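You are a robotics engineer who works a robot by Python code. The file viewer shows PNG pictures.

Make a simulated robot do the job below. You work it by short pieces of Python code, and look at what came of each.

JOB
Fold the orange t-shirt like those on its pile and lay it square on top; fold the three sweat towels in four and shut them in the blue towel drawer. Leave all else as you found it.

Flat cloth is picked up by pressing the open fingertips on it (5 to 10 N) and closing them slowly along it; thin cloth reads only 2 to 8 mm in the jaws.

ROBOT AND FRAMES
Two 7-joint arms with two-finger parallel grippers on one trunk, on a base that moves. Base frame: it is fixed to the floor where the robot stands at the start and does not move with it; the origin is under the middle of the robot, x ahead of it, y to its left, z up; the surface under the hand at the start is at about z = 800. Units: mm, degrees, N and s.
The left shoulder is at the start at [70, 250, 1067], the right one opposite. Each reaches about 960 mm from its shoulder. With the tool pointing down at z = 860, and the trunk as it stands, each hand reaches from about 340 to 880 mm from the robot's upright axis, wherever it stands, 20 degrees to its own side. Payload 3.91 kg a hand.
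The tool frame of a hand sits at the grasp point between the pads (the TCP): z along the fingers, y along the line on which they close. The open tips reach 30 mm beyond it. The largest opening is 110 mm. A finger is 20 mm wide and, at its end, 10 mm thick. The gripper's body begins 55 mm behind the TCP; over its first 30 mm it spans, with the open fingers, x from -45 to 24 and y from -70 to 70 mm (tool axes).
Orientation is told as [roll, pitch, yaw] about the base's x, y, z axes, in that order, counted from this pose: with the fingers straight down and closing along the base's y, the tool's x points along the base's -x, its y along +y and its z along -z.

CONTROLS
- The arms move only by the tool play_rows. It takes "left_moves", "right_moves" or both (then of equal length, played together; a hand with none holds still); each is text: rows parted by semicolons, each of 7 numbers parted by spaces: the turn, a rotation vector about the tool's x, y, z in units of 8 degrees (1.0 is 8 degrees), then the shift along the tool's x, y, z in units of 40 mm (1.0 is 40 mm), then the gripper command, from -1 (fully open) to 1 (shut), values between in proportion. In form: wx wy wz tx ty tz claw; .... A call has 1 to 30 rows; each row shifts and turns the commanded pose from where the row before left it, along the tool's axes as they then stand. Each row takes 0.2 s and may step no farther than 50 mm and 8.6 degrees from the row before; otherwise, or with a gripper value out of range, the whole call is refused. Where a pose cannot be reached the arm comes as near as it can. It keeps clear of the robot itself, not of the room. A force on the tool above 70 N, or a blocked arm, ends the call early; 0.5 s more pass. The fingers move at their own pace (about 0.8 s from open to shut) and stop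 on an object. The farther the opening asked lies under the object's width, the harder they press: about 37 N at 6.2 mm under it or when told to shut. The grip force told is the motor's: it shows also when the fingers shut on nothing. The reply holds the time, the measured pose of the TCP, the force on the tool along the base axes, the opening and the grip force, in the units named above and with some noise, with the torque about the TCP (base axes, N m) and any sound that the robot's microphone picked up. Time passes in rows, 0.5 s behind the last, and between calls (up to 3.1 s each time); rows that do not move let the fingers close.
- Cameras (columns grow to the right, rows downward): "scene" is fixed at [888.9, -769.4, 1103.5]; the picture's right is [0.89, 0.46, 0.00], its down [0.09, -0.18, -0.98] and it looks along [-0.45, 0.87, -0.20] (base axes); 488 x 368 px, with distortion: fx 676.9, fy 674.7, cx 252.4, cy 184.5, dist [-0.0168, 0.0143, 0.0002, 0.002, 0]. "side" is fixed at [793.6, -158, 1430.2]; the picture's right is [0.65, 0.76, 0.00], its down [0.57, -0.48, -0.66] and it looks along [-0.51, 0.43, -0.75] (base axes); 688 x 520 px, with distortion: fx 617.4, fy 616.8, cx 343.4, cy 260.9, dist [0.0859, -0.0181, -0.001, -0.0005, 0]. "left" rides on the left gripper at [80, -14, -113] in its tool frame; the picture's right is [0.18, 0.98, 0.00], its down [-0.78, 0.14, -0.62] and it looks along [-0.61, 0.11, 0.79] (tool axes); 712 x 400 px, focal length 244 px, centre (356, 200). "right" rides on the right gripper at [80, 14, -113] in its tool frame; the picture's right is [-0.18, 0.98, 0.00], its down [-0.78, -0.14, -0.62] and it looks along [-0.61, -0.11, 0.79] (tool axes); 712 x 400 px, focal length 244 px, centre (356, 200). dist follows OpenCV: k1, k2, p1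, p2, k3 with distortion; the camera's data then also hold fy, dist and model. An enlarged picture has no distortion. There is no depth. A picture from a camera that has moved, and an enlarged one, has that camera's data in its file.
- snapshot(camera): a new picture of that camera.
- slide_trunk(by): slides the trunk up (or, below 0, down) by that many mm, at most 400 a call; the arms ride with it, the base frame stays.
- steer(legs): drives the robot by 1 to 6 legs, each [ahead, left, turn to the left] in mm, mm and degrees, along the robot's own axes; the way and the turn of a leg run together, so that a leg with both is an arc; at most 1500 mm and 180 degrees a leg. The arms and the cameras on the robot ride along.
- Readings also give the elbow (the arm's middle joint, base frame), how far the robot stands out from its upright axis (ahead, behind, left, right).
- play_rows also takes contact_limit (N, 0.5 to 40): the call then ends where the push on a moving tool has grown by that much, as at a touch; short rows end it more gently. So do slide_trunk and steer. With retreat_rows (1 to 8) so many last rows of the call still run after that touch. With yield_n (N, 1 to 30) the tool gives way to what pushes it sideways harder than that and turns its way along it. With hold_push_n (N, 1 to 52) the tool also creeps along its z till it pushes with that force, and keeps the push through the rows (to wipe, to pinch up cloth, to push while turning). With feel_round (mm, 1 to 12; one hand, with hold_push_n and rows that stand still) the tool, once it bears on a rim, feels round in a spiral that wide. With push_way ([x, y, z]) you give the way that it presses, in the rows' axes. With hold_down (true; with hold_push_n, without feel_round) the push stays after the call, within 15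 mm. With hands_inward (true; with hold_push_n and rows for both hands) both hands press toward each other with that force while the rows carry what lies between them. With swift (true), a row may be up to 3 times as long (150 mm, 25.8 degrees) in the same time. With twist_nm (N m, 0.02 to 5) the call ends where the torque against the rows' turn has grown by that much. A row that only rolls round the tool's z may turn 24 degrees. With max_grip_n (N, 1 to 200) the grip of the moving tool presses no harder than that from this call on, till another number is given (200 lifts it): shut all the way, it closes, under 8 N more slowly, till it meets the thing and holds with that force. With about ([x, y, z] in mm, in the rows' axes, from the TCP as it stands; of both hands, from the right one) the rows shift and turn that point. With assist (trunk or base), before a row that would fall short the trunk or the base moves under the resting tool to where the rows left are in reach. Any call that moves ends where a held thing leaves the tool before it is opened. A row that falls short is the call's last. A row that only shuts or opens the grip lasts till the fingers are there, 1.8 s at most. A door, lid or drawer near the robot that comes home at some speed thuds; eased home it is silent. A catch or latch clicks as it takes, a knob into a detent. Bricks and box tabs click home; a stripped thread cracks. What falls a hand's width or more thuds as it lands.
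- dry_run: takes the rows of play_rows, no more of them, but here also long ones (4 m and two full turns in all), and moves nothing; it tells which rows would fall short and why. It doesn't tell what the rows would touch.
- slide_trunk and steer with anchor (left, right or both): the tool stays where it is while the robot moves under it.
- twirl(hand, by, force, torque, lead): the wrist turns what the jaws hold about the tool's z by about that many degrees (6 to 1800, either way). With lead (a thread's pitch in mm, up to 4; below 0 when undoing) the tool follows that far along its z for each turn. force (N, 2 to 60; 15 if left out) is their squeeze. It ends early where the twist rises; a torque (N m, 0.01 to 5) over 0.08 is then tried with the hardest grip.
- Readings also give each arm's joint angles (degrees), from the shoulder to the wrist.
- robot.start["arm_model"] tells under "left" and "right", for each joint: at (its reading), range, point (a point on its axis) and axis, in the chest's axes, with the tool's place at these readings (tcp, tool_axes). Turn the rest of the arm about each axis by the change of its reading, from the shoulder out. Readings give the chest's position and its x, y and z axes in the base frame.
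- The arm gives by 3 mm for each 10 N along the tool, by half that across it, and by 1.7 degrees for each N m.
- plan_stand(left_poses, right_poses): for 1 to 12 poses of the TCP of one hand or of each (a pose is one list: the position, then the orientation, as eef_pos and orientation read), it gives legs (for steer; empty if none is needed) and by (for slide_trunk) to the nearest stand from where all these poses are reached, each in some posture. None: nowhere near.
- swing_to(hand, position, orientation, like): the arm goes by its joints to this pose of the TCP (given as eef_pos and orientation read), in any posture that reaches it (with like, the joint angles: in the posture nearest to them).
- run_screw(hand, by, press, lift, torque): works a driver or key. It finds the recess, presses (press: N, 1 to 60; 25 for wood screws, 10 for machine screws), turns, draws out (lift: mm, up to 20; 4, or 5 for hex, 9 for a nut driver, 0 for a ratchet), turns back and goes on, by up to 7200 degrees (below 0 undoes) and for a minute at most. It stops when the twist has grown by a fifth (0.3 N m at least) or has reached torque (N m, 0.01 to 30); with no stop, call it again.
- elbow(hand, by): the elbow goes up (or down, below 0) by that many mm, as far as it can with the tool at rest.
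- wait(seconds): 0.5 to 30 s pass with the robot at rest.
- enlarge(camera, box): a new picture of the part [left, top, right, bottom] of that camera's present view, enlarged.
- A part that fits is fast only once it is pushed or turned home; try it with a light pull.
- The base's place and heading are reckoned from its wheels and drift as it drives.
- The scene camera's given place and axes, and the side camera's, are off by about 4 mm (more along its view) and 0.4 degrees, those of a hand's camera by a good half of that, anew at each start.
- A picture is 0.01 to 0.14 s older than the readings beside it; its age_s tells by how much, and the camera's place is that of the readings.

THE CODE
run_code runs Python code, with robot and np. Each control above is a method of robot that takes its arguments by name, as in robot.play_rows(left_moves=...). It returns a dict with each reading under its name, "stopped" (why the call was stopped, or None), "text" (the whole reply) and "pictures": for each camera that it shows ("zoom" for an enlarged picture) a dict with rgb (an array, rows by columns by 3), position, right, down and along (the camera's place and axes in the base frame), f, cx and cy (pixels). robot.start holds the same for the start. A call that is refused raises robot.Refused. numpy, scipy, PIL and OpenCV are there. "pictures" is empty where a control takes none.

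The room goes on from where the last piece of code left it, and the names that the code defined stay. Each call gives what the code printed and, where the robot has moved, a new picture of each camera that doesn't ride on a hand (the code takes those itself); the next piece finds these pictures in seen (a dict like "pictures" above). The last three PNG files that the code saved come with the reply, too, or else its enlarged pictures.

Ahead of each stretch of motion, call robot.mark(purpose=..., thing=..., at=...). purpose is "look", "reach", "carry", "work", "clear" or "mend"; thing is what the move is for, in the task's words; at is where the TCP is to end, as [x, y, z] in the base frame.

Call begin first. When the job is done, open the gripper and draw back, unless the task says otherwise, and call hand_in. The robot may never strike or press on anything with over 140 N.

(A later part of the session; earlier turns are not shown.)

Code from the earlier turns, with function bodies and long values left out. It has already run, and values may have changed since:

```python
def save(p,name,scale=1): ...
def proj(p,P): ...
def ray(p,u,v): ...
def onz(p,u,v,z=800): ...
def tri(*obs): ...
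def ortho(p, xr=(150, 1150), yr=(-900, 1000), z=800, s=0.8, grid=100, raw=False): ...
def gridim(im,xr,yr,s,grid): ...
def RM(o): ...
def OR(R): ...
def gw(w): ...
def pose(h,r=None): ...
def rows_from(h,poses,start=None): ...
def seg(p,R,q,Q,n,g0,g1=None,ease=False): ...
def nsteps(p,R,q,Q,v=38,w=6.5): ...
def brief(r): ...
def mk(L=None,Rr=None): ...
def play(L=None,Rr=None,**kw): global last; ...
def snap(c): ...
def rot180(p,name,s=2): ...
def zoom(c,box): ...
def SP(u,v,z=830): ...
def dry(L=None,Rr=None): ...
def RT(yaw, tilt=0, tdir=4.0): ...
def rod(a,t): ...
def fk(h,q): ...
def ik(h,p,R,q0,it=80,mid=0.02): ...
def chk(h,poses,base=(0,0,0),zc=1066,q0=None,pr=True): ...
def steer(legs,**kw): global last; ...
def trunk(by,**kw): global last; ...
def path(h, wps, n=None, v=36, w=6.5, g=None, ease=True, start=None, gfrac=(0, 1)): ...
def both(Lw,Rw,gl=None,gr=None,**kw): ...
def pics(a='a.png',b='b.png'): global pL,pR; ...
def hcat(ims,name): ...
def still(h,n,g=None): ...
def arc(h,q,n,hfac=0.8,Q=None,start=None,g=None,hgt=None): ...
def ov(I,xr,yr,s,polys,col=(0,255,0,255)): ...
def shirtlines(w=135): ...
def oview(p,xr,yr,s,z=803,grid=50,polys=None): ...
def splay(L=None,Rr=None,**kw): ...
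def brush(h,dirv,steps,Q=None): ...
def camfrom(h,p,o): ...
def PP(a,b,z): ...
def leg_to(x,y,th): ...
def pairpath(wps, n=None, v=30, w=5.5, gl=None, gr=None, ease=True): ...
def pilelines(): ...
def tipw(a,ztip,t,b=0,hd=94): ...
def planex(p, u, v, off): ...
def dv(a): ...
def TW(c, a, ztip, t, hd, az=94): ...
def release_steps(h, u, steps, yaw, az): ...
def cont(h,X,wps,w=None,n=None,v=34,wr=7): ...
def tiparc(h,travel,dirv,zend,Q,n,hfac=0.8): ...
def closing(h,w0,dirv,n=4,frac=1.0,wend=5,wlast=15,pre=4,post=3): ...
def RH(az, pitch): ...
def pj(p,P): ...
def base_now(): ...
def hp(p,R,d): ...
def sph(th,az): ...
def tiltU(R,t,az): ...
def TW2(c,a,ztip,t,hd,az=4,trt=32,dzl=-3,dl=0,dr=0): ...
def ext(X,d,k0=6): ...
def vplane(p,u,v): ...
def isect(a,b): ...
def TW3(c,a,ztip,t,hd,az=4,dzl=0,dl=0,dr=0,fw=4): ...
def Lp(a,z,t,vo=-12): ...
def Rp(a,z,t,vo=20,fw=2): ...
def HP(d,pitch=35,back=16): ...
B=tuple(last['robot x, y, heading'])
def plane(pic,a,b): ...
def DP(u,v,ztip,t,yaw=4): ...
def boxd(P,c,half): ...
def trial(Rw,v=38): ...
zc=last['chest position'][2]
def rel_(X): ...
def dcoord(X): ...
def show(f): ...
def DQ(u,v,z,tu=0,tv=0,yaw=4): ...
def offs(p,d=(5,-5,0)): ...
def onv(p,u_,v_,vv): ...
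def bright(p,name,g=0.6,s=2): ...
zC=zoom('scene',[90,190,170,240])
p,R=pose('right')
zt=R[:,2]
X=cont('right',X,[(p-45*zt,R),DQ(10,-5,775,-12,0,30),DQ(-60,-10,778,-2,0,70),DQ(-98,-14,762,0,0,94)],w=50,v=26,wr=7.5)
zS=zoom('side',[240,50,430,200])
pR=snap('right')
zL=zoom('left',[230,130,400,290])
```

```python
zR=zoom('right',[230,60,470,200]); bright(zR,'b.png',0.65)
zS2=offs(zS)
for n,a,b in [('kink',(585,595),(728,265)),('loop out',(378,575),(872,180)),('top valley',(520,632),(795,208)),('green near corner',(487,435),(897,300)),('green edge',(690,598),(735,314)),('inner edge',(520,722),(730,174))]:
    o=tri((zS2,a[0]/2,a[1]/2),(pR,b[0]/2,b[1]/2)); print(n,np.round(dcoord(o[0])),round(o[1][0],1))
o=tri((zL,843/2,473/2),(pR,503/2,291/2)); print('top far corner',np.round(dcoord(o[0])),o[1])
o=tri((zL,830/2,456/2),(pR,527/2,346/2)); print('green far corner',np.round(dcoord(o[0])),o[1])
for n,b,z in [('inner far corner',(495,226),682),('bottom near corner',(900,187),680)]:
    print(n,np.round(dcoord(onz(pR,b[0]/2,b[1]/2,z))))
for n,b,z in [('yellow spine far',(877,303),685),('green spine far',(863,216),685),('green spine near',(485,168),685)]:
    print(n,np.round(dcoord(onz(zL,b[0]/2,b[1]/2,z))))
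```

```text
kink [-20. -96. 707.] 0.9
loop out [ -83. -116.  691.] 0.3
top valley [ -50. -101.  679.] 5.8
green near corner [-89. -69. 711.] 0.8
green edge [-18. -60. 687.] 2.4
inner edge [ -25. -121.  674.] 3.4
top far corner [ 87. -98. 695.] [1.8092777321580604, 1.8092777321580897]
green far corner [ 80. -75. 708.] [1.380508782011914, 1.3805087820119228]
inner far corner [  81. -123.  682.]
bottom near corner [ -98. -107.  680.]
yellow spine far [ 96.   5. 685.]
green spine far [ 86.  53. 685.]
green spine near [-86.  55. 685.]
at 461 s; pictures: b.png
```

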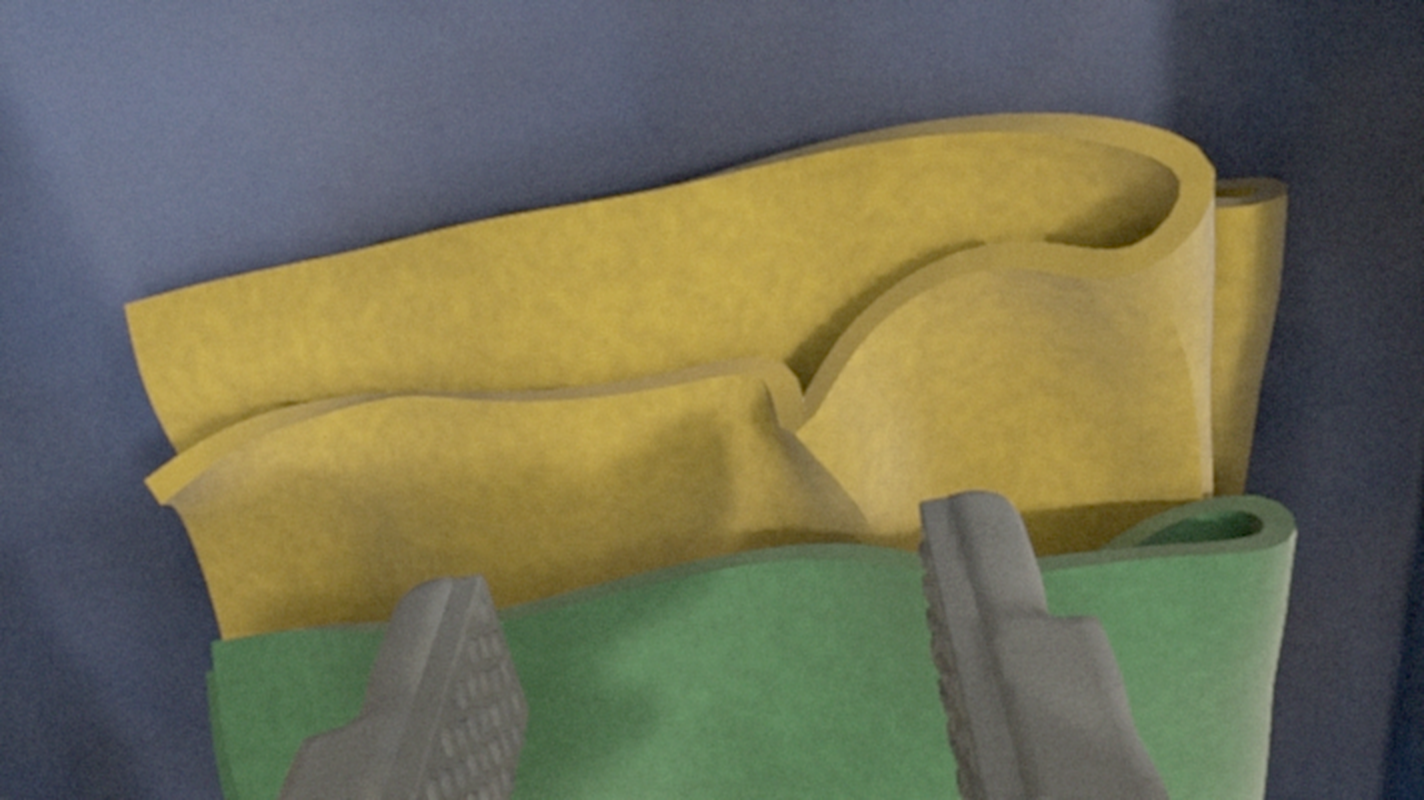

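```python
LW=[DQ(170,40,900,-4,0,-88),DQ(60,3,770,-10,0,-86),DQ(36,0,722,-11,0,-86)]
XL=path('left',LW,g=gw(60),v=36)
n=len(XL)
XR=path('right',[DQ(-95,-15,722,4,0,94)],g=gw(60),n=n)
print(n,dry(XL,XR))
XL2=cont('left',XL,[DQ(35,0,690,-11,0,-86)],w=60,n=4); XR2=cont('right',XR,[DQ(-92,-15,688,4,0,94)],w=60,n=4)
XR3=cont('right',XR2,[DQ(-160,-15,688,2,0,94)],w=60,n=7); XL3=XL2+[XL2[-1]]*7
print(len(XL3),len(XR3),dry(XL3,XR3))
_=chk('left',[(x[0],x[1]) for x in XL2[::3]]+[XL2[-1][:2]],B,zc)
```

```text
12 every row is in reach
23 23 every row is in reach
   l [ 137.  775. 1034.] q [ 86  31 -99 119  85 -82  -5] err 0 0 margin 25 j4 elbow [  95. 1139. 1279.]
   l [ 99. 718. 965.] q [  79   23 -104  119   73  -76    6] err 0 0 margin 25 j4 elbow [ 114. 1090. 1231.]
   l [ 70. 643. 879.] q [  70   12 -109  110   61  -70   14] err 0 0 margin 34 j4 elbow [ 118. 1019. 1162.]
   l [ 56. 578. 796.] q [  60    4 -111   97   54  -63   15] err 0 0 margin 27 j2 elbow [  99.  959. 1101.]
   l [ 55. 556. 745.] q [  55    1 -112   88   51  -60   12] err 0 0 margin 24 j2 elbow [  78.  936. 1067.]
   l [ 55. 555. 719.] q [  51    1 -111   84   49  -58    9] err 0 0 margin 24 j2 elbow [  64.  933. 1050.]
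   l [ 55. 555. 719.] q [  51    1 -110   84   49  -59    9] err 0 0 margin 24 j2 elbow [  60.  935. 1045.]
at 461 s; pictures: scene, side
```

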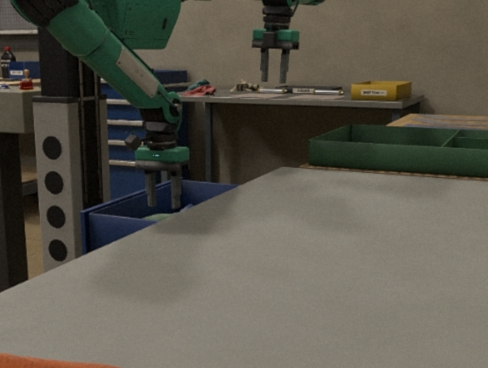

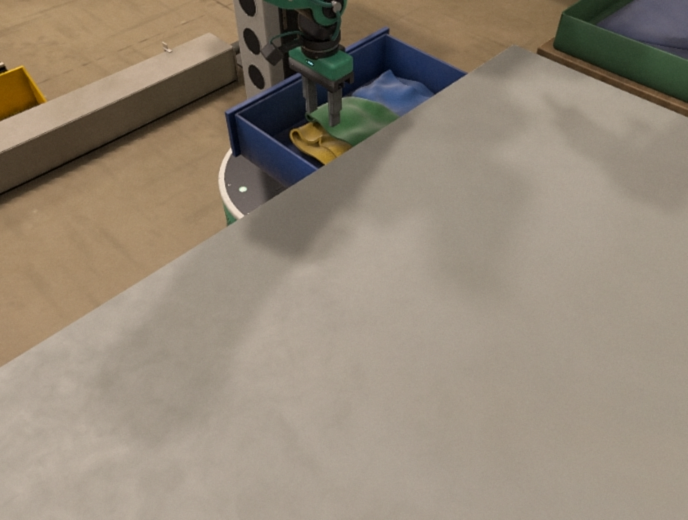

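```python
robot.mark(purpose='mend',thing='green and yellow sweat towels',at=[float(a) for a in XL2[-1][0]])
r=splay(XL,XR)
zS=zoom('side',[240,50,430,200]); bright(zS,'c.png',0.7)
pR=snap('right'); bright(pR,'b.png',0.7); pL=snap('left'); bright(pL,'a.png',0.7)
```

```text
t=465.1 stop=None
 l p=[ 54.5 556.7 751.8] o=[ -0.1 -11.  -86.1] F=[-0.9  0.5  0.9] w=60.5 gf=0.0 q=[  55    1 -112   89   51  -60   12]
 r p=[ 49.5 416.2 751.8] o=[ 0.  -4.1 93.9] F=[-0.2  0.   0.2] w=60.8 gf=0.2 q=[  63   56 -124  115   43  -48   -8]
at 465 s; pictures: scene, side, c.png, b.png, a.png
```

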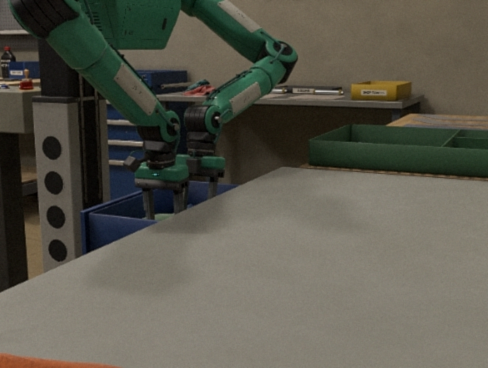

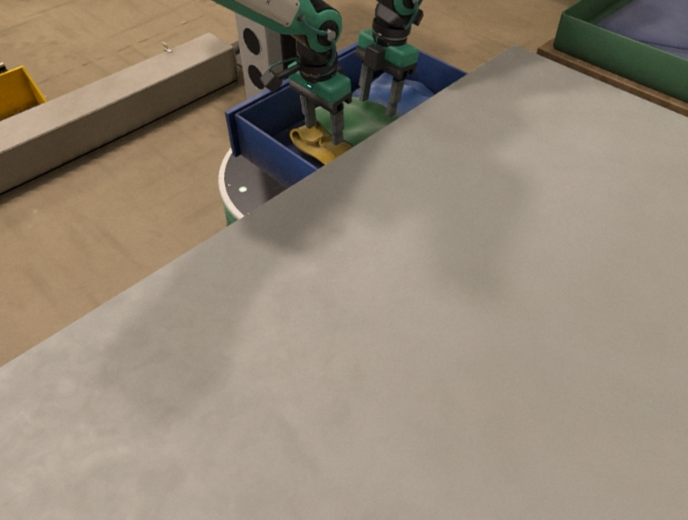

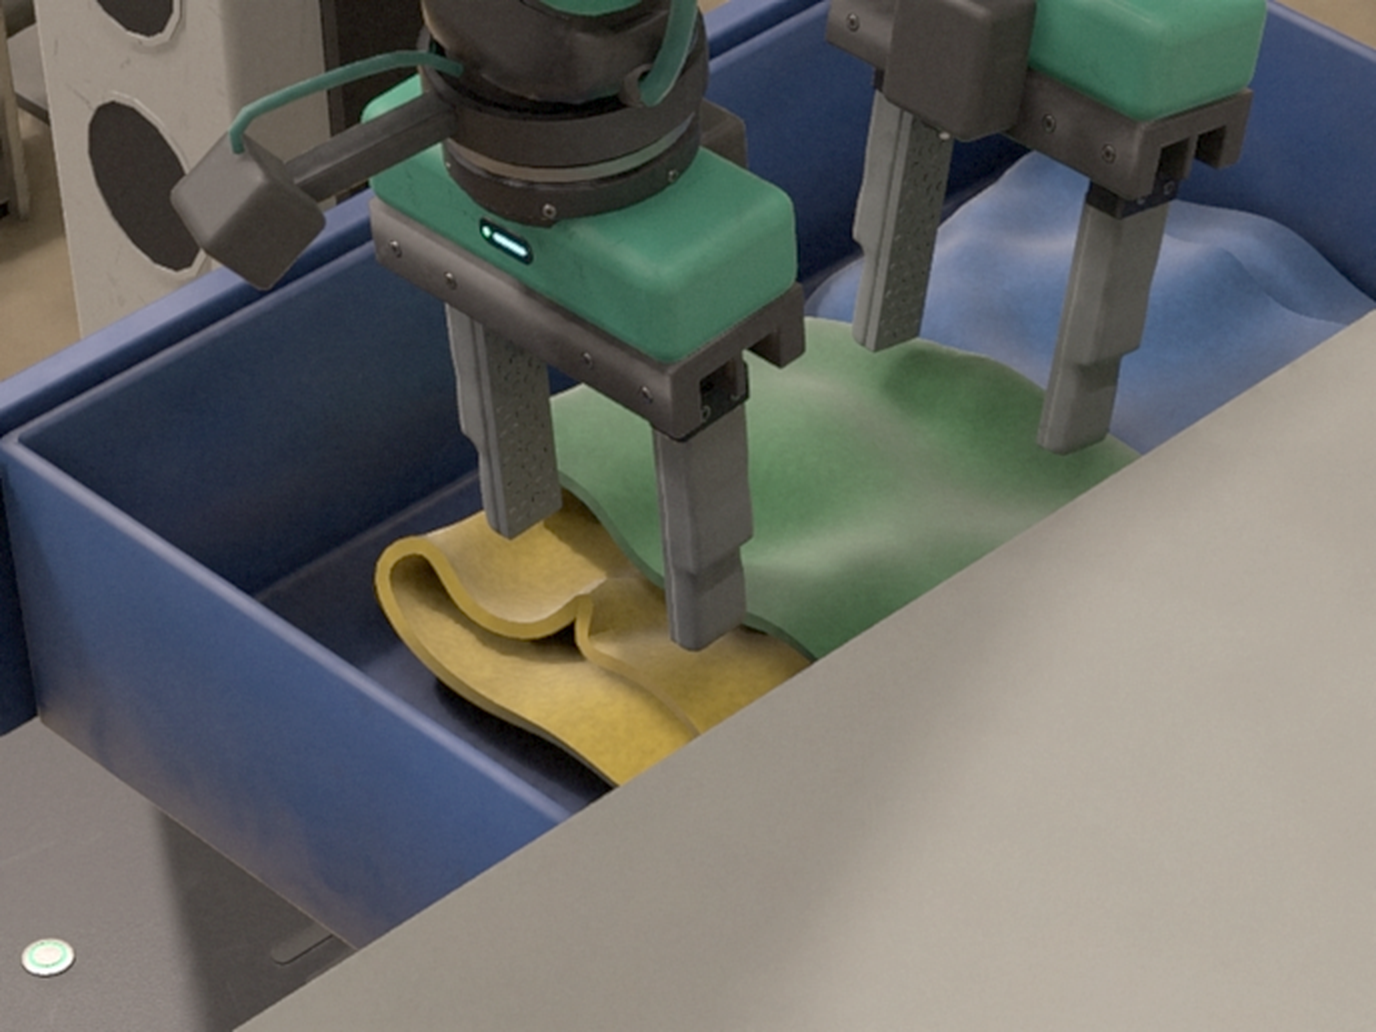

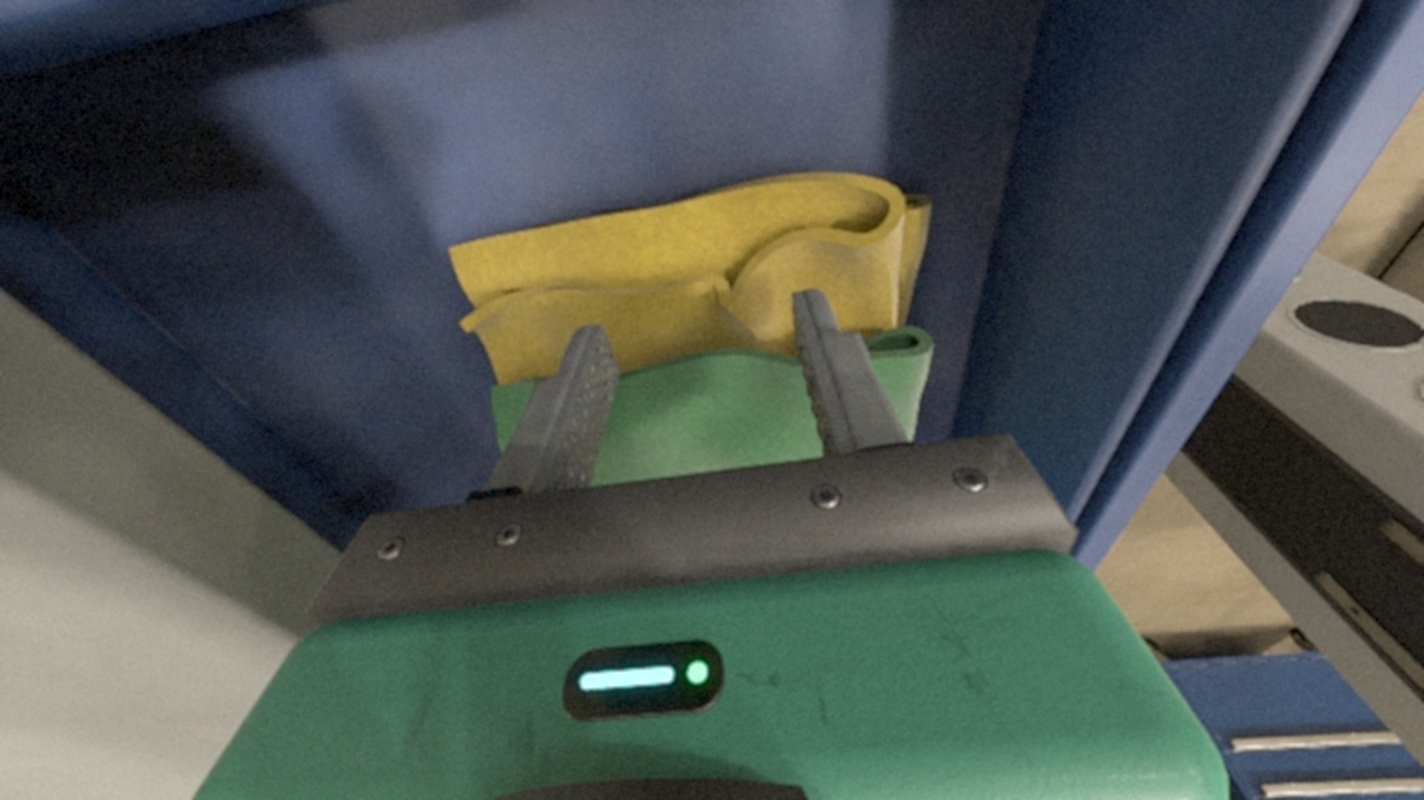

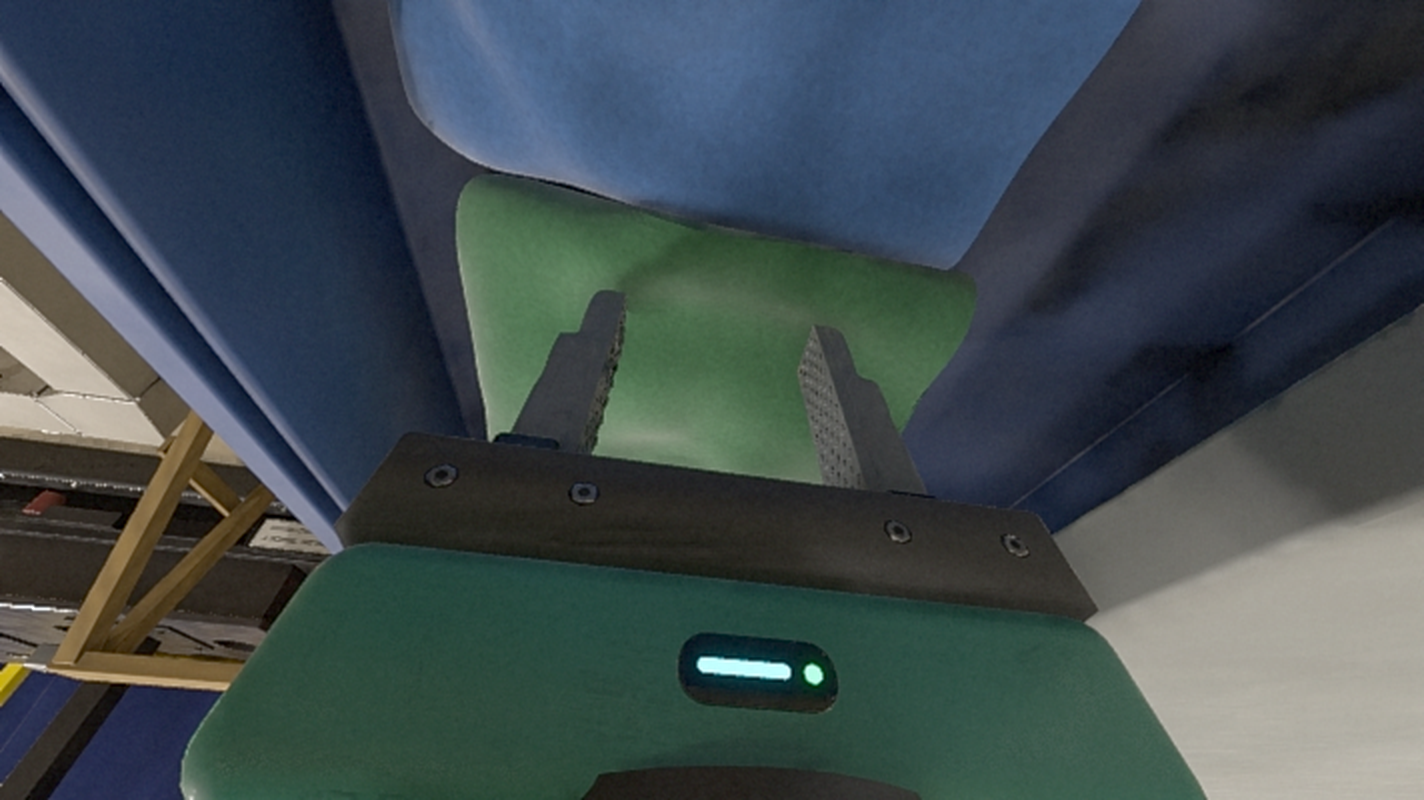

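```python
XL=path('left',[DQ(34,0,689,-11,0,-86)],g=gw(60),n=4); XR=path('right',[DQ(-92,-15,686,3,0,94)],g=gw(60),n=4)
robot.mark(purpose='mend',thing='yellow sweat towel',at=[float(a) for a in DQ(-160,-15,686,2,0,94)[0]])
r=splay(XL,XR)
XR=path('right',[DQ(-125,-15,686,2,0,94)],g=gw(70),n=5)
r=splay(None,XR)
zS=zoom('side',[240,50,430,200]); bright(zS,'c.png',0.7)
pR=snap('right'); bright(pR,'b.png',0.7)
```

```text
t=466.7 stop=None
 l p=[ 55.8 553.7 720. ] o=[  0.2 -10.9 -85.9] F=[-0.5  0.6  4.1] w=59.5 gf=0.0 q=[  53    0 -113   84   50  -57   11]
 r p=[ 49.3 420.4 717.3] o=[-0.1 -3.  93.9] F=[-0.2 -0.2  3.4] w=59.5 gf=0.0 q=[  59   52 -123  110   41  -46   -7]
t=468.1 stop=None
 l p=[ 55.7 553.9 719.7] o=[  0.2 -10.8 -85.9] F=[-0.5 -0.1  2.6] w=59.5 gf=0.1 q=[  53    0 -113   84   50  -57   11]
 r p=[ 51.7 389.  716.4] o=[ 0.2 -2.4 94.1] F=[-0.2  1.5  3.8] w=70.1 gf=0.0 q=[  61   55 -126  109   42  -44  -10]
at 469 s; pictures: scene, side, c.png, b.png
```

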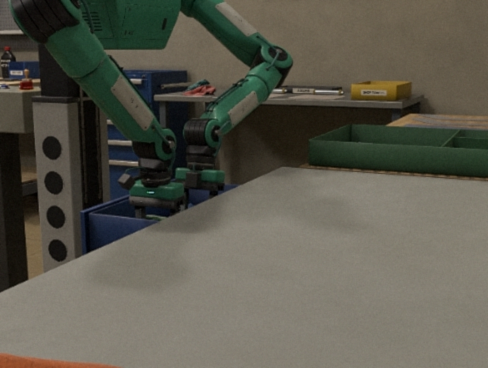

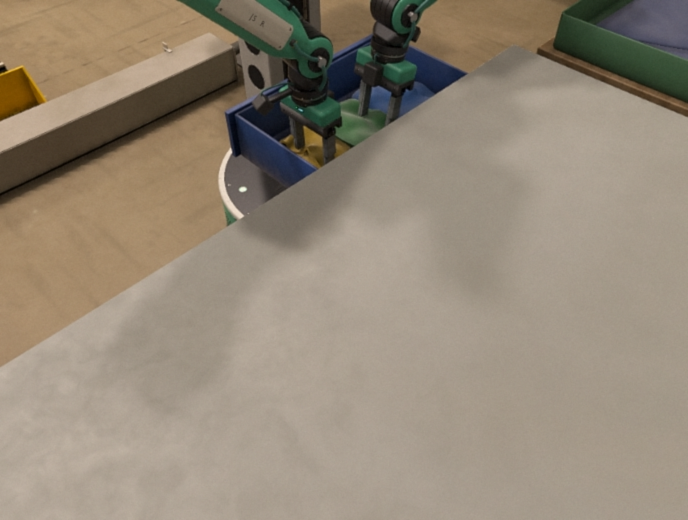

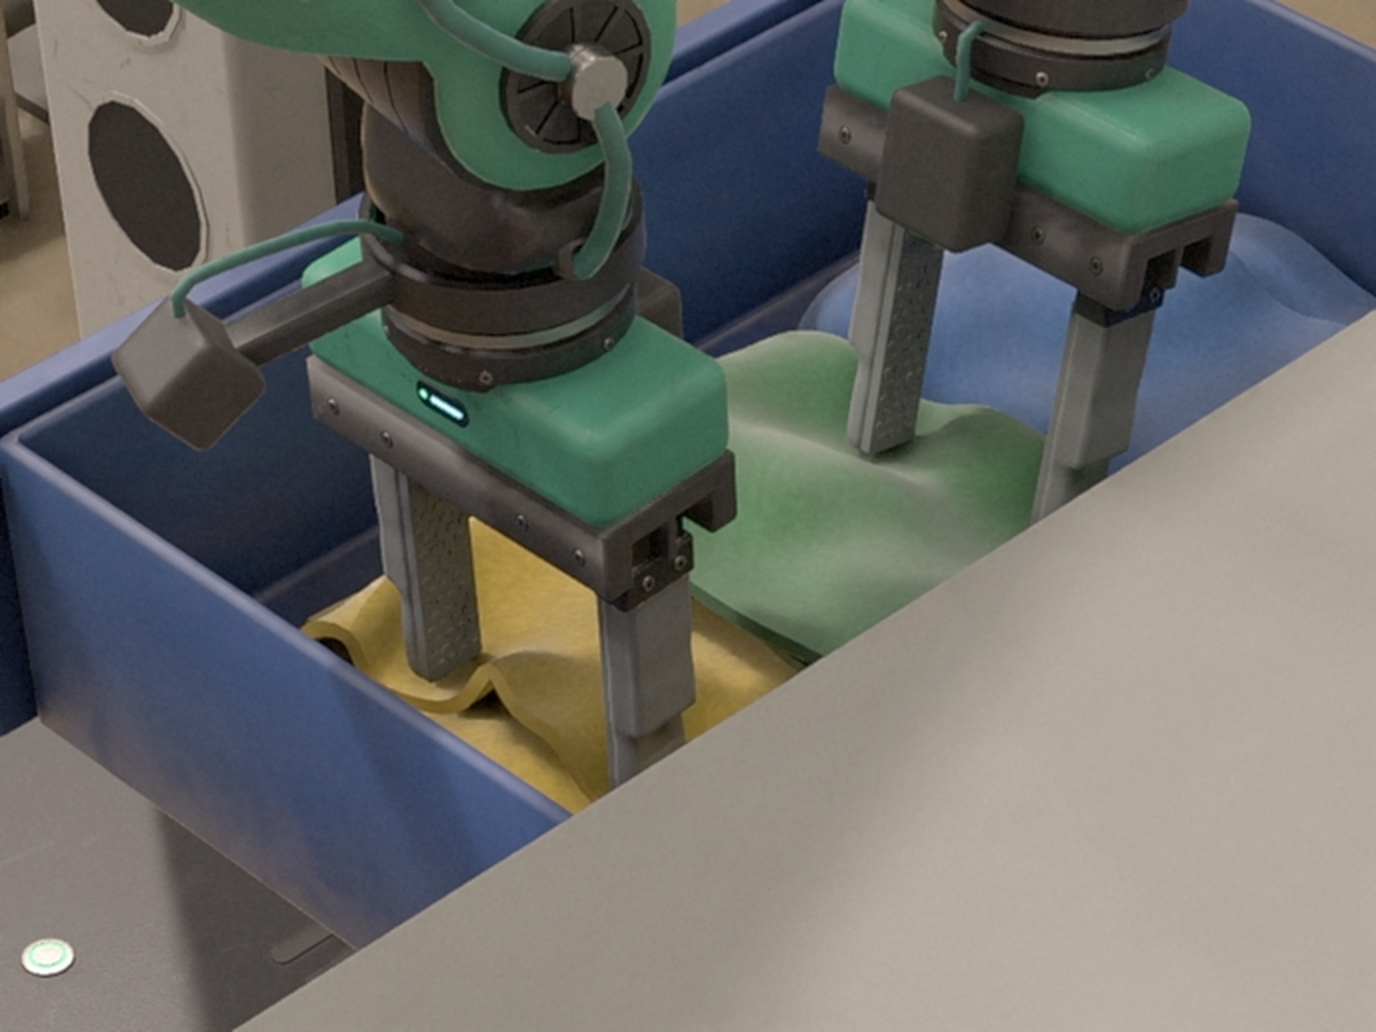

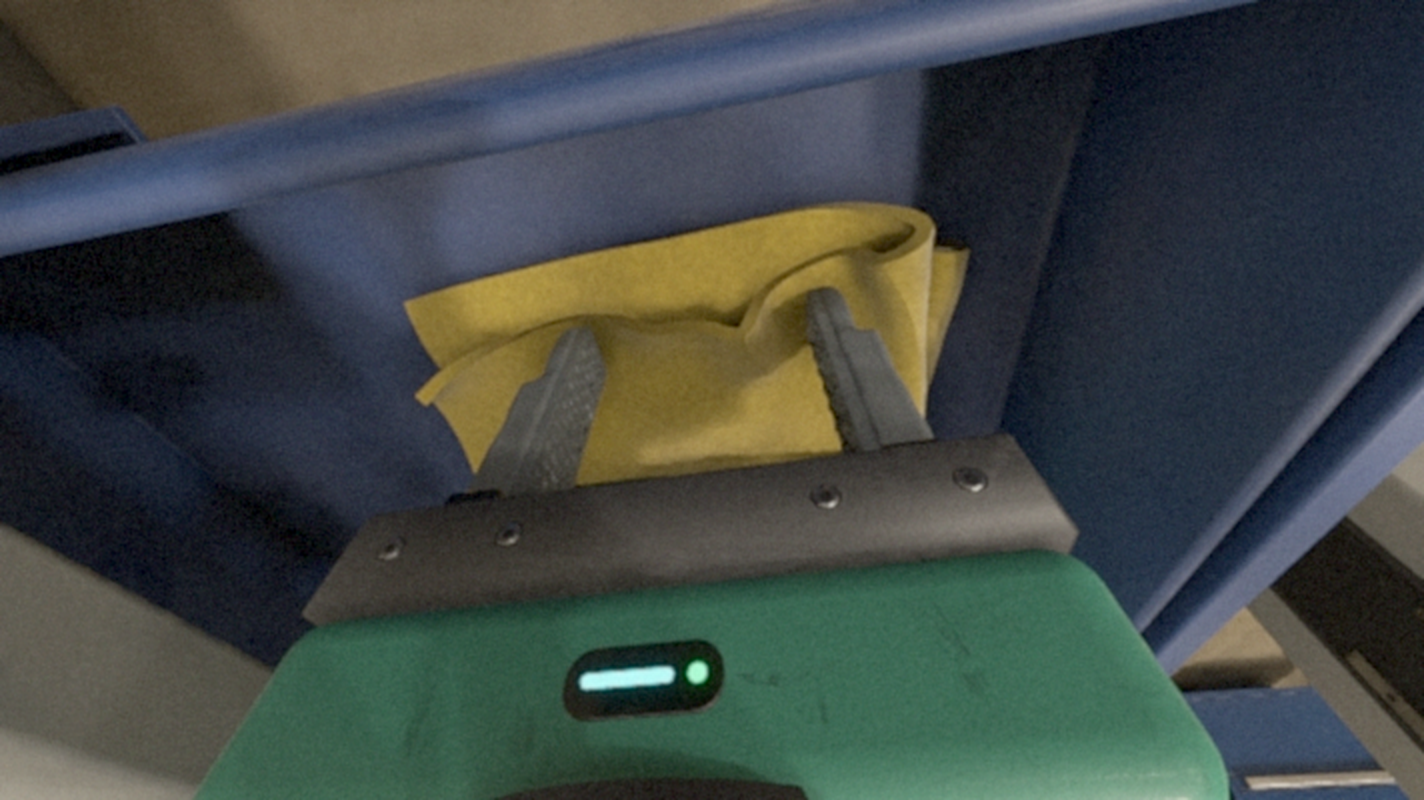

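```python
XR=path('right',[DQ(-162,-15,686,1,0,94)],g=gw(82),n=5)
r=splay(None,XR)
XL=path('left',[DQ(38,0,725,-11,0,-86),DQ(90,0,790,-8,0,-86)],g=gw(60),n=6); XR=path('right',[DQ(-160,-15,725,1,0,94),DQ(-135,-25,800,0,0,94)],g=gw(70),n=6)
robot.mark(purpose='clear',thing='sweat towels',at=[float(a) for a in XR[-1][0]])
r=splay(XL,XR)
zS=zoom('side',[240,50,450,210]); bright(zS,'c.png',0.7)
pR=snap('right'); bright(pR,'b.png',0.7); pL=snap('left'); bright(pL,'a.png',0.7)
```

```text
t=474.1 stop=None
 l p=[ 55.8 554.  719.7] o=[  0.2 -10.8 -85.9] F=[-0.6 -0.2  2.6] w=59.5 gf=0.1 q=[  53    0 -113   84   50  -57   11]
 r p=[ 54.  350.7 715.6] o=[ 0.  -0.8 94.1] F=[0.  0.7 2.2] w=79.4 gf=0.6 q=[  60   59 -124  108   43  -43  -15]
t=476.1 stop=None
 l p=[ 51.2 609.1 818.2] o=[  0.   -8.4 -86. ] F=[-0.4  0.   0.3] w=59.5 gf=0.0 q=[  62    8 -110  104   54  -67   16]
 r p=[ 41.9 378.  829.1] o=[ 0.1  0.1 93.9] F=[0.1 0.3 0. ] w=69.4 gf=0.1 q=[  70   66 -124  126   47  -57  -14]
at 476 s; pictures: scene, side, c.png, b.png, a.png
```

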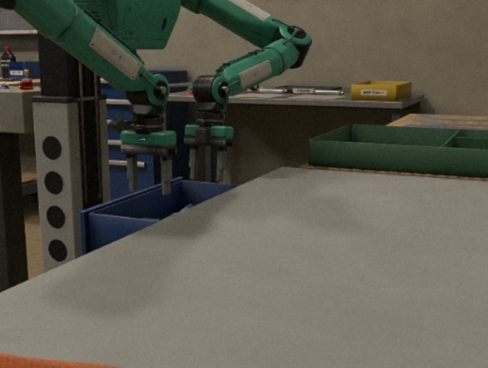

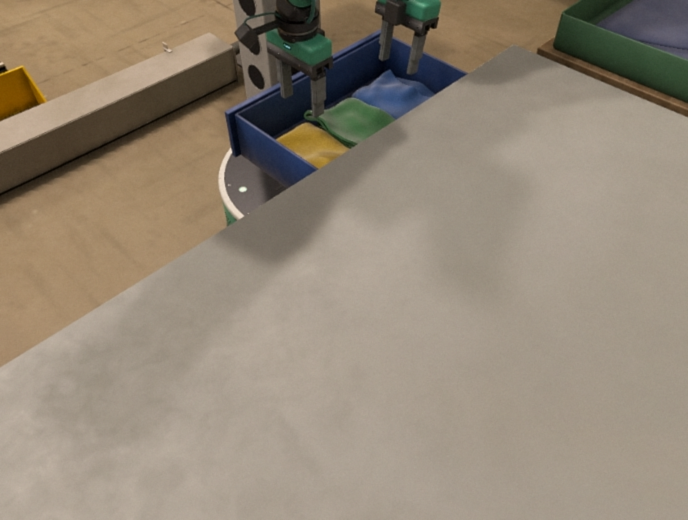

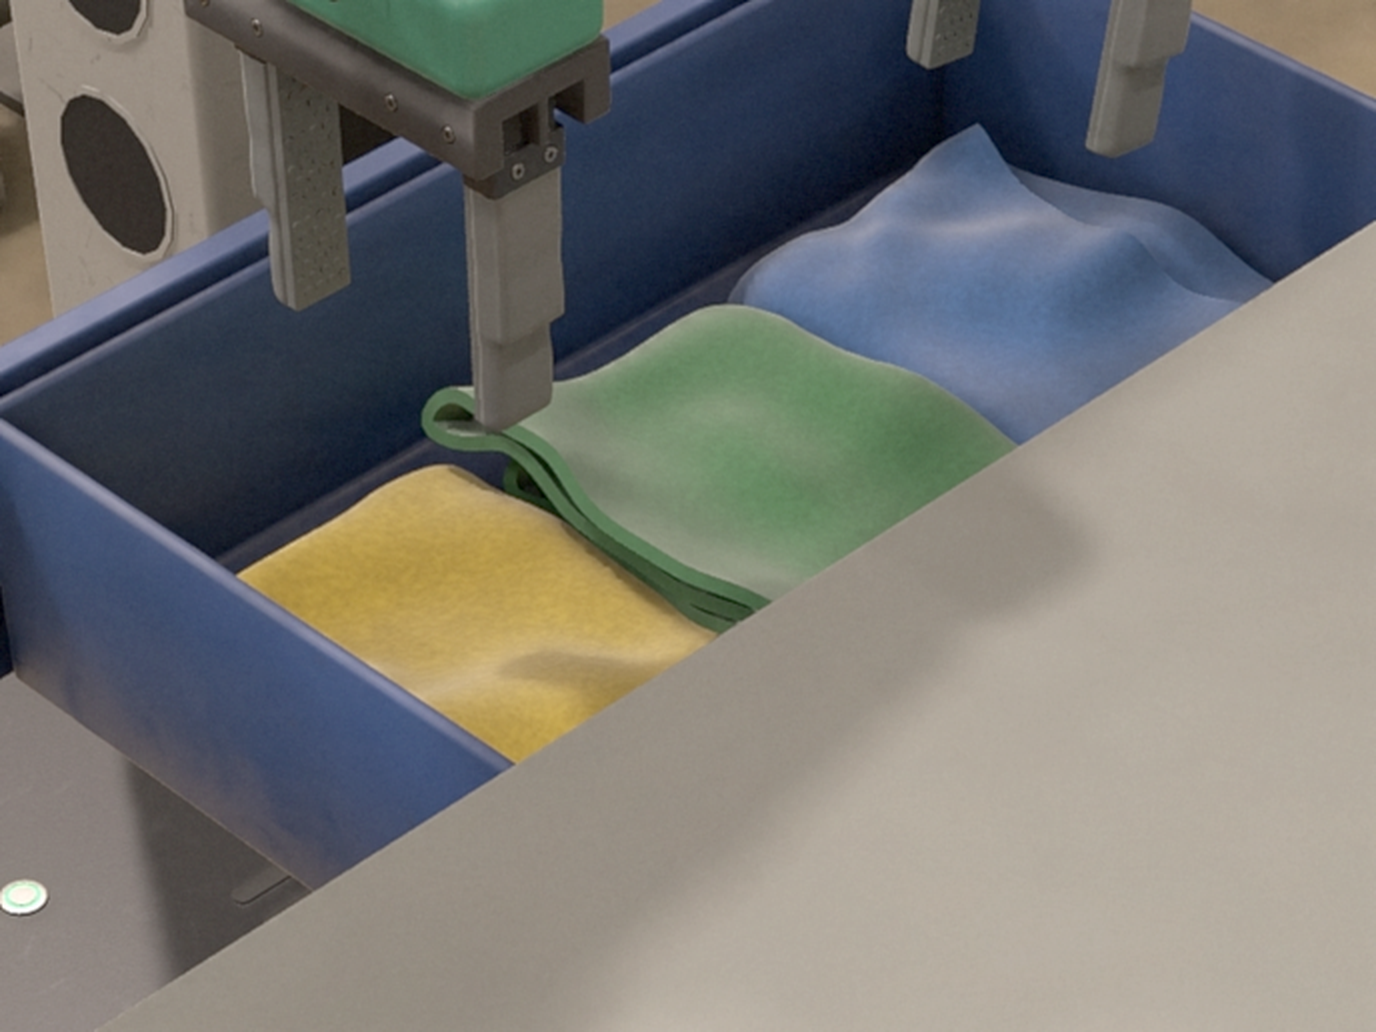

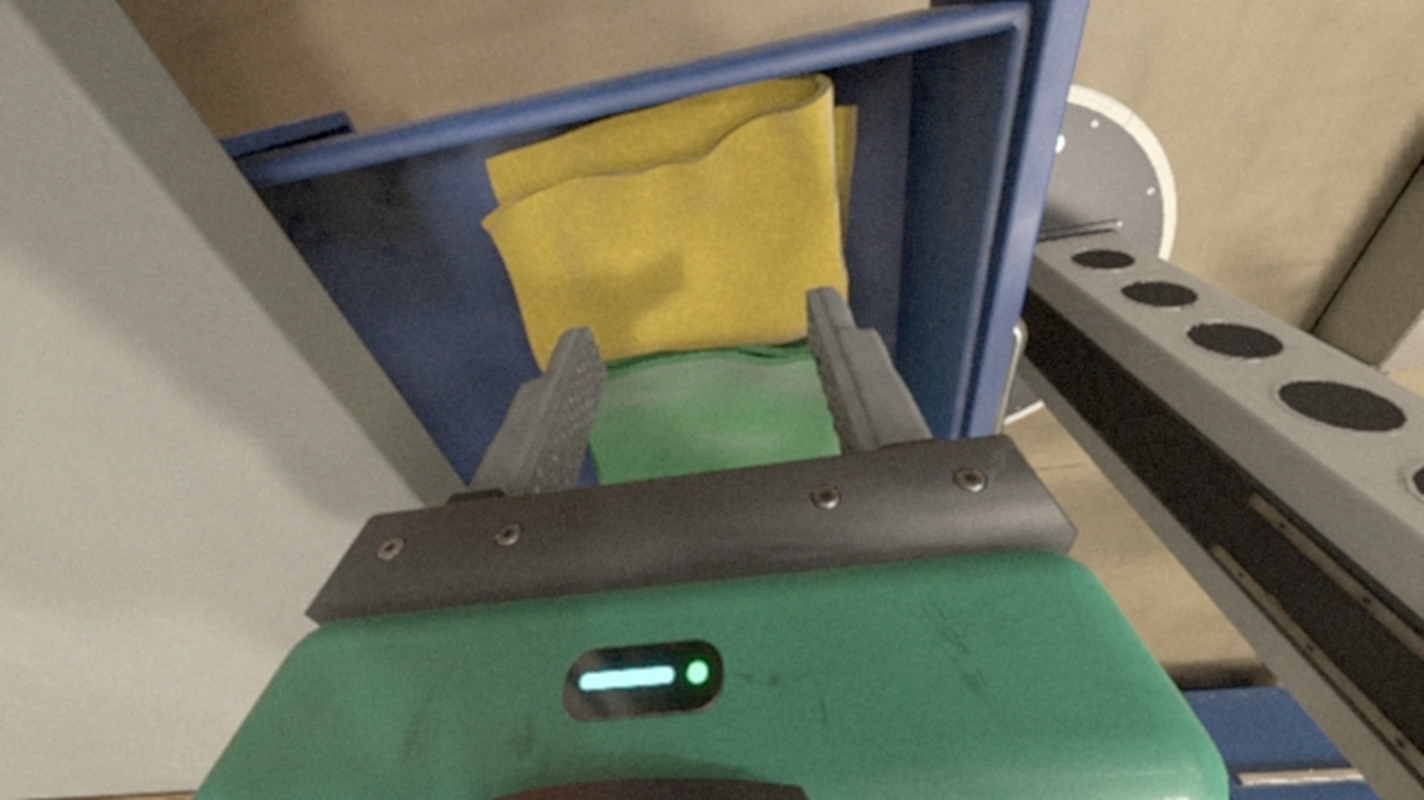

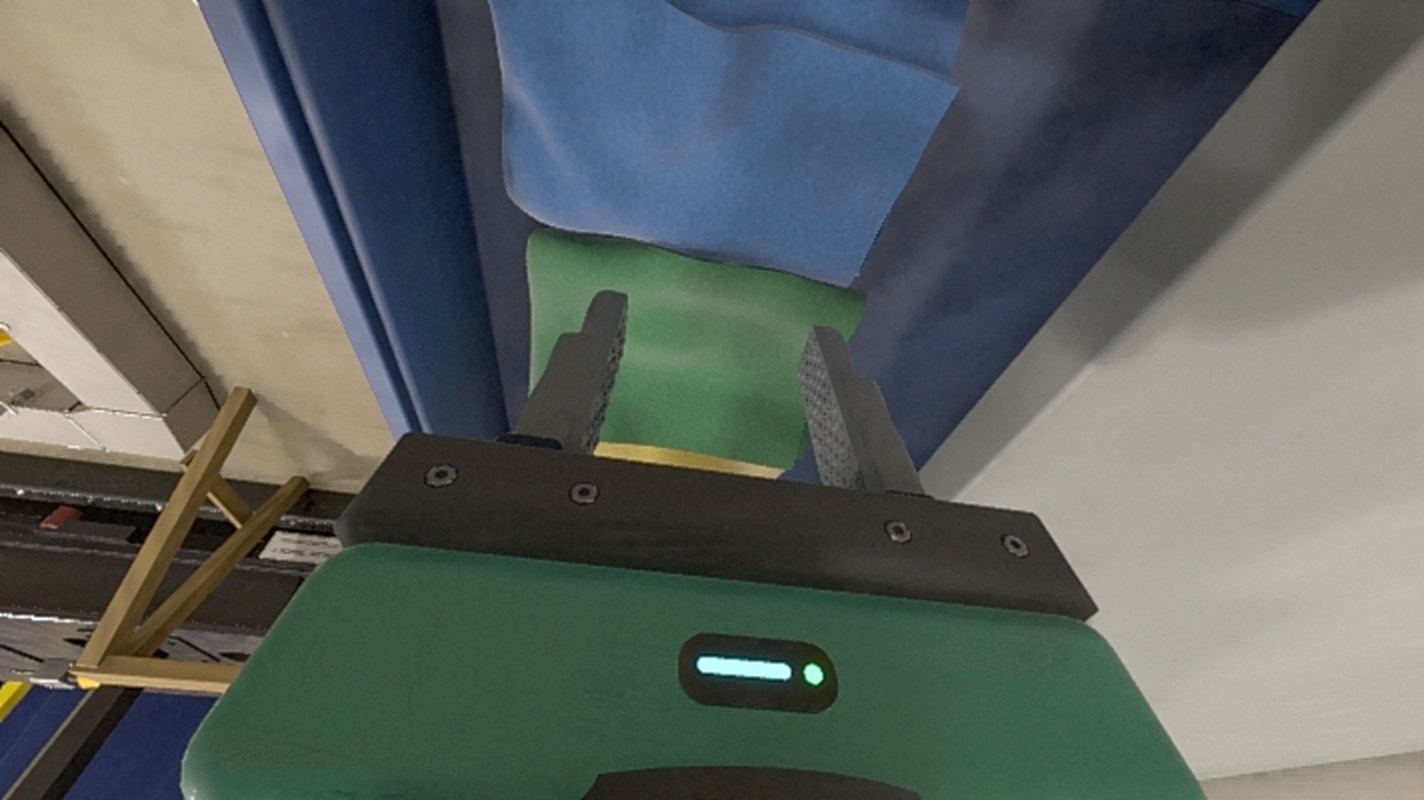

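```python
zS1=zoom('side',[290,90,380,158]); bright(zS1,'c.png',0.6)
zR=zoom('right',[270,150,440,245]); bright(zR,'b.png',0.6)
zC=zoom('scene',[110,180,210,240]); bright(zC,'a.png',0.6,2)
```

```text
at 476 s; pictures: c.png, b.png, a.png
```

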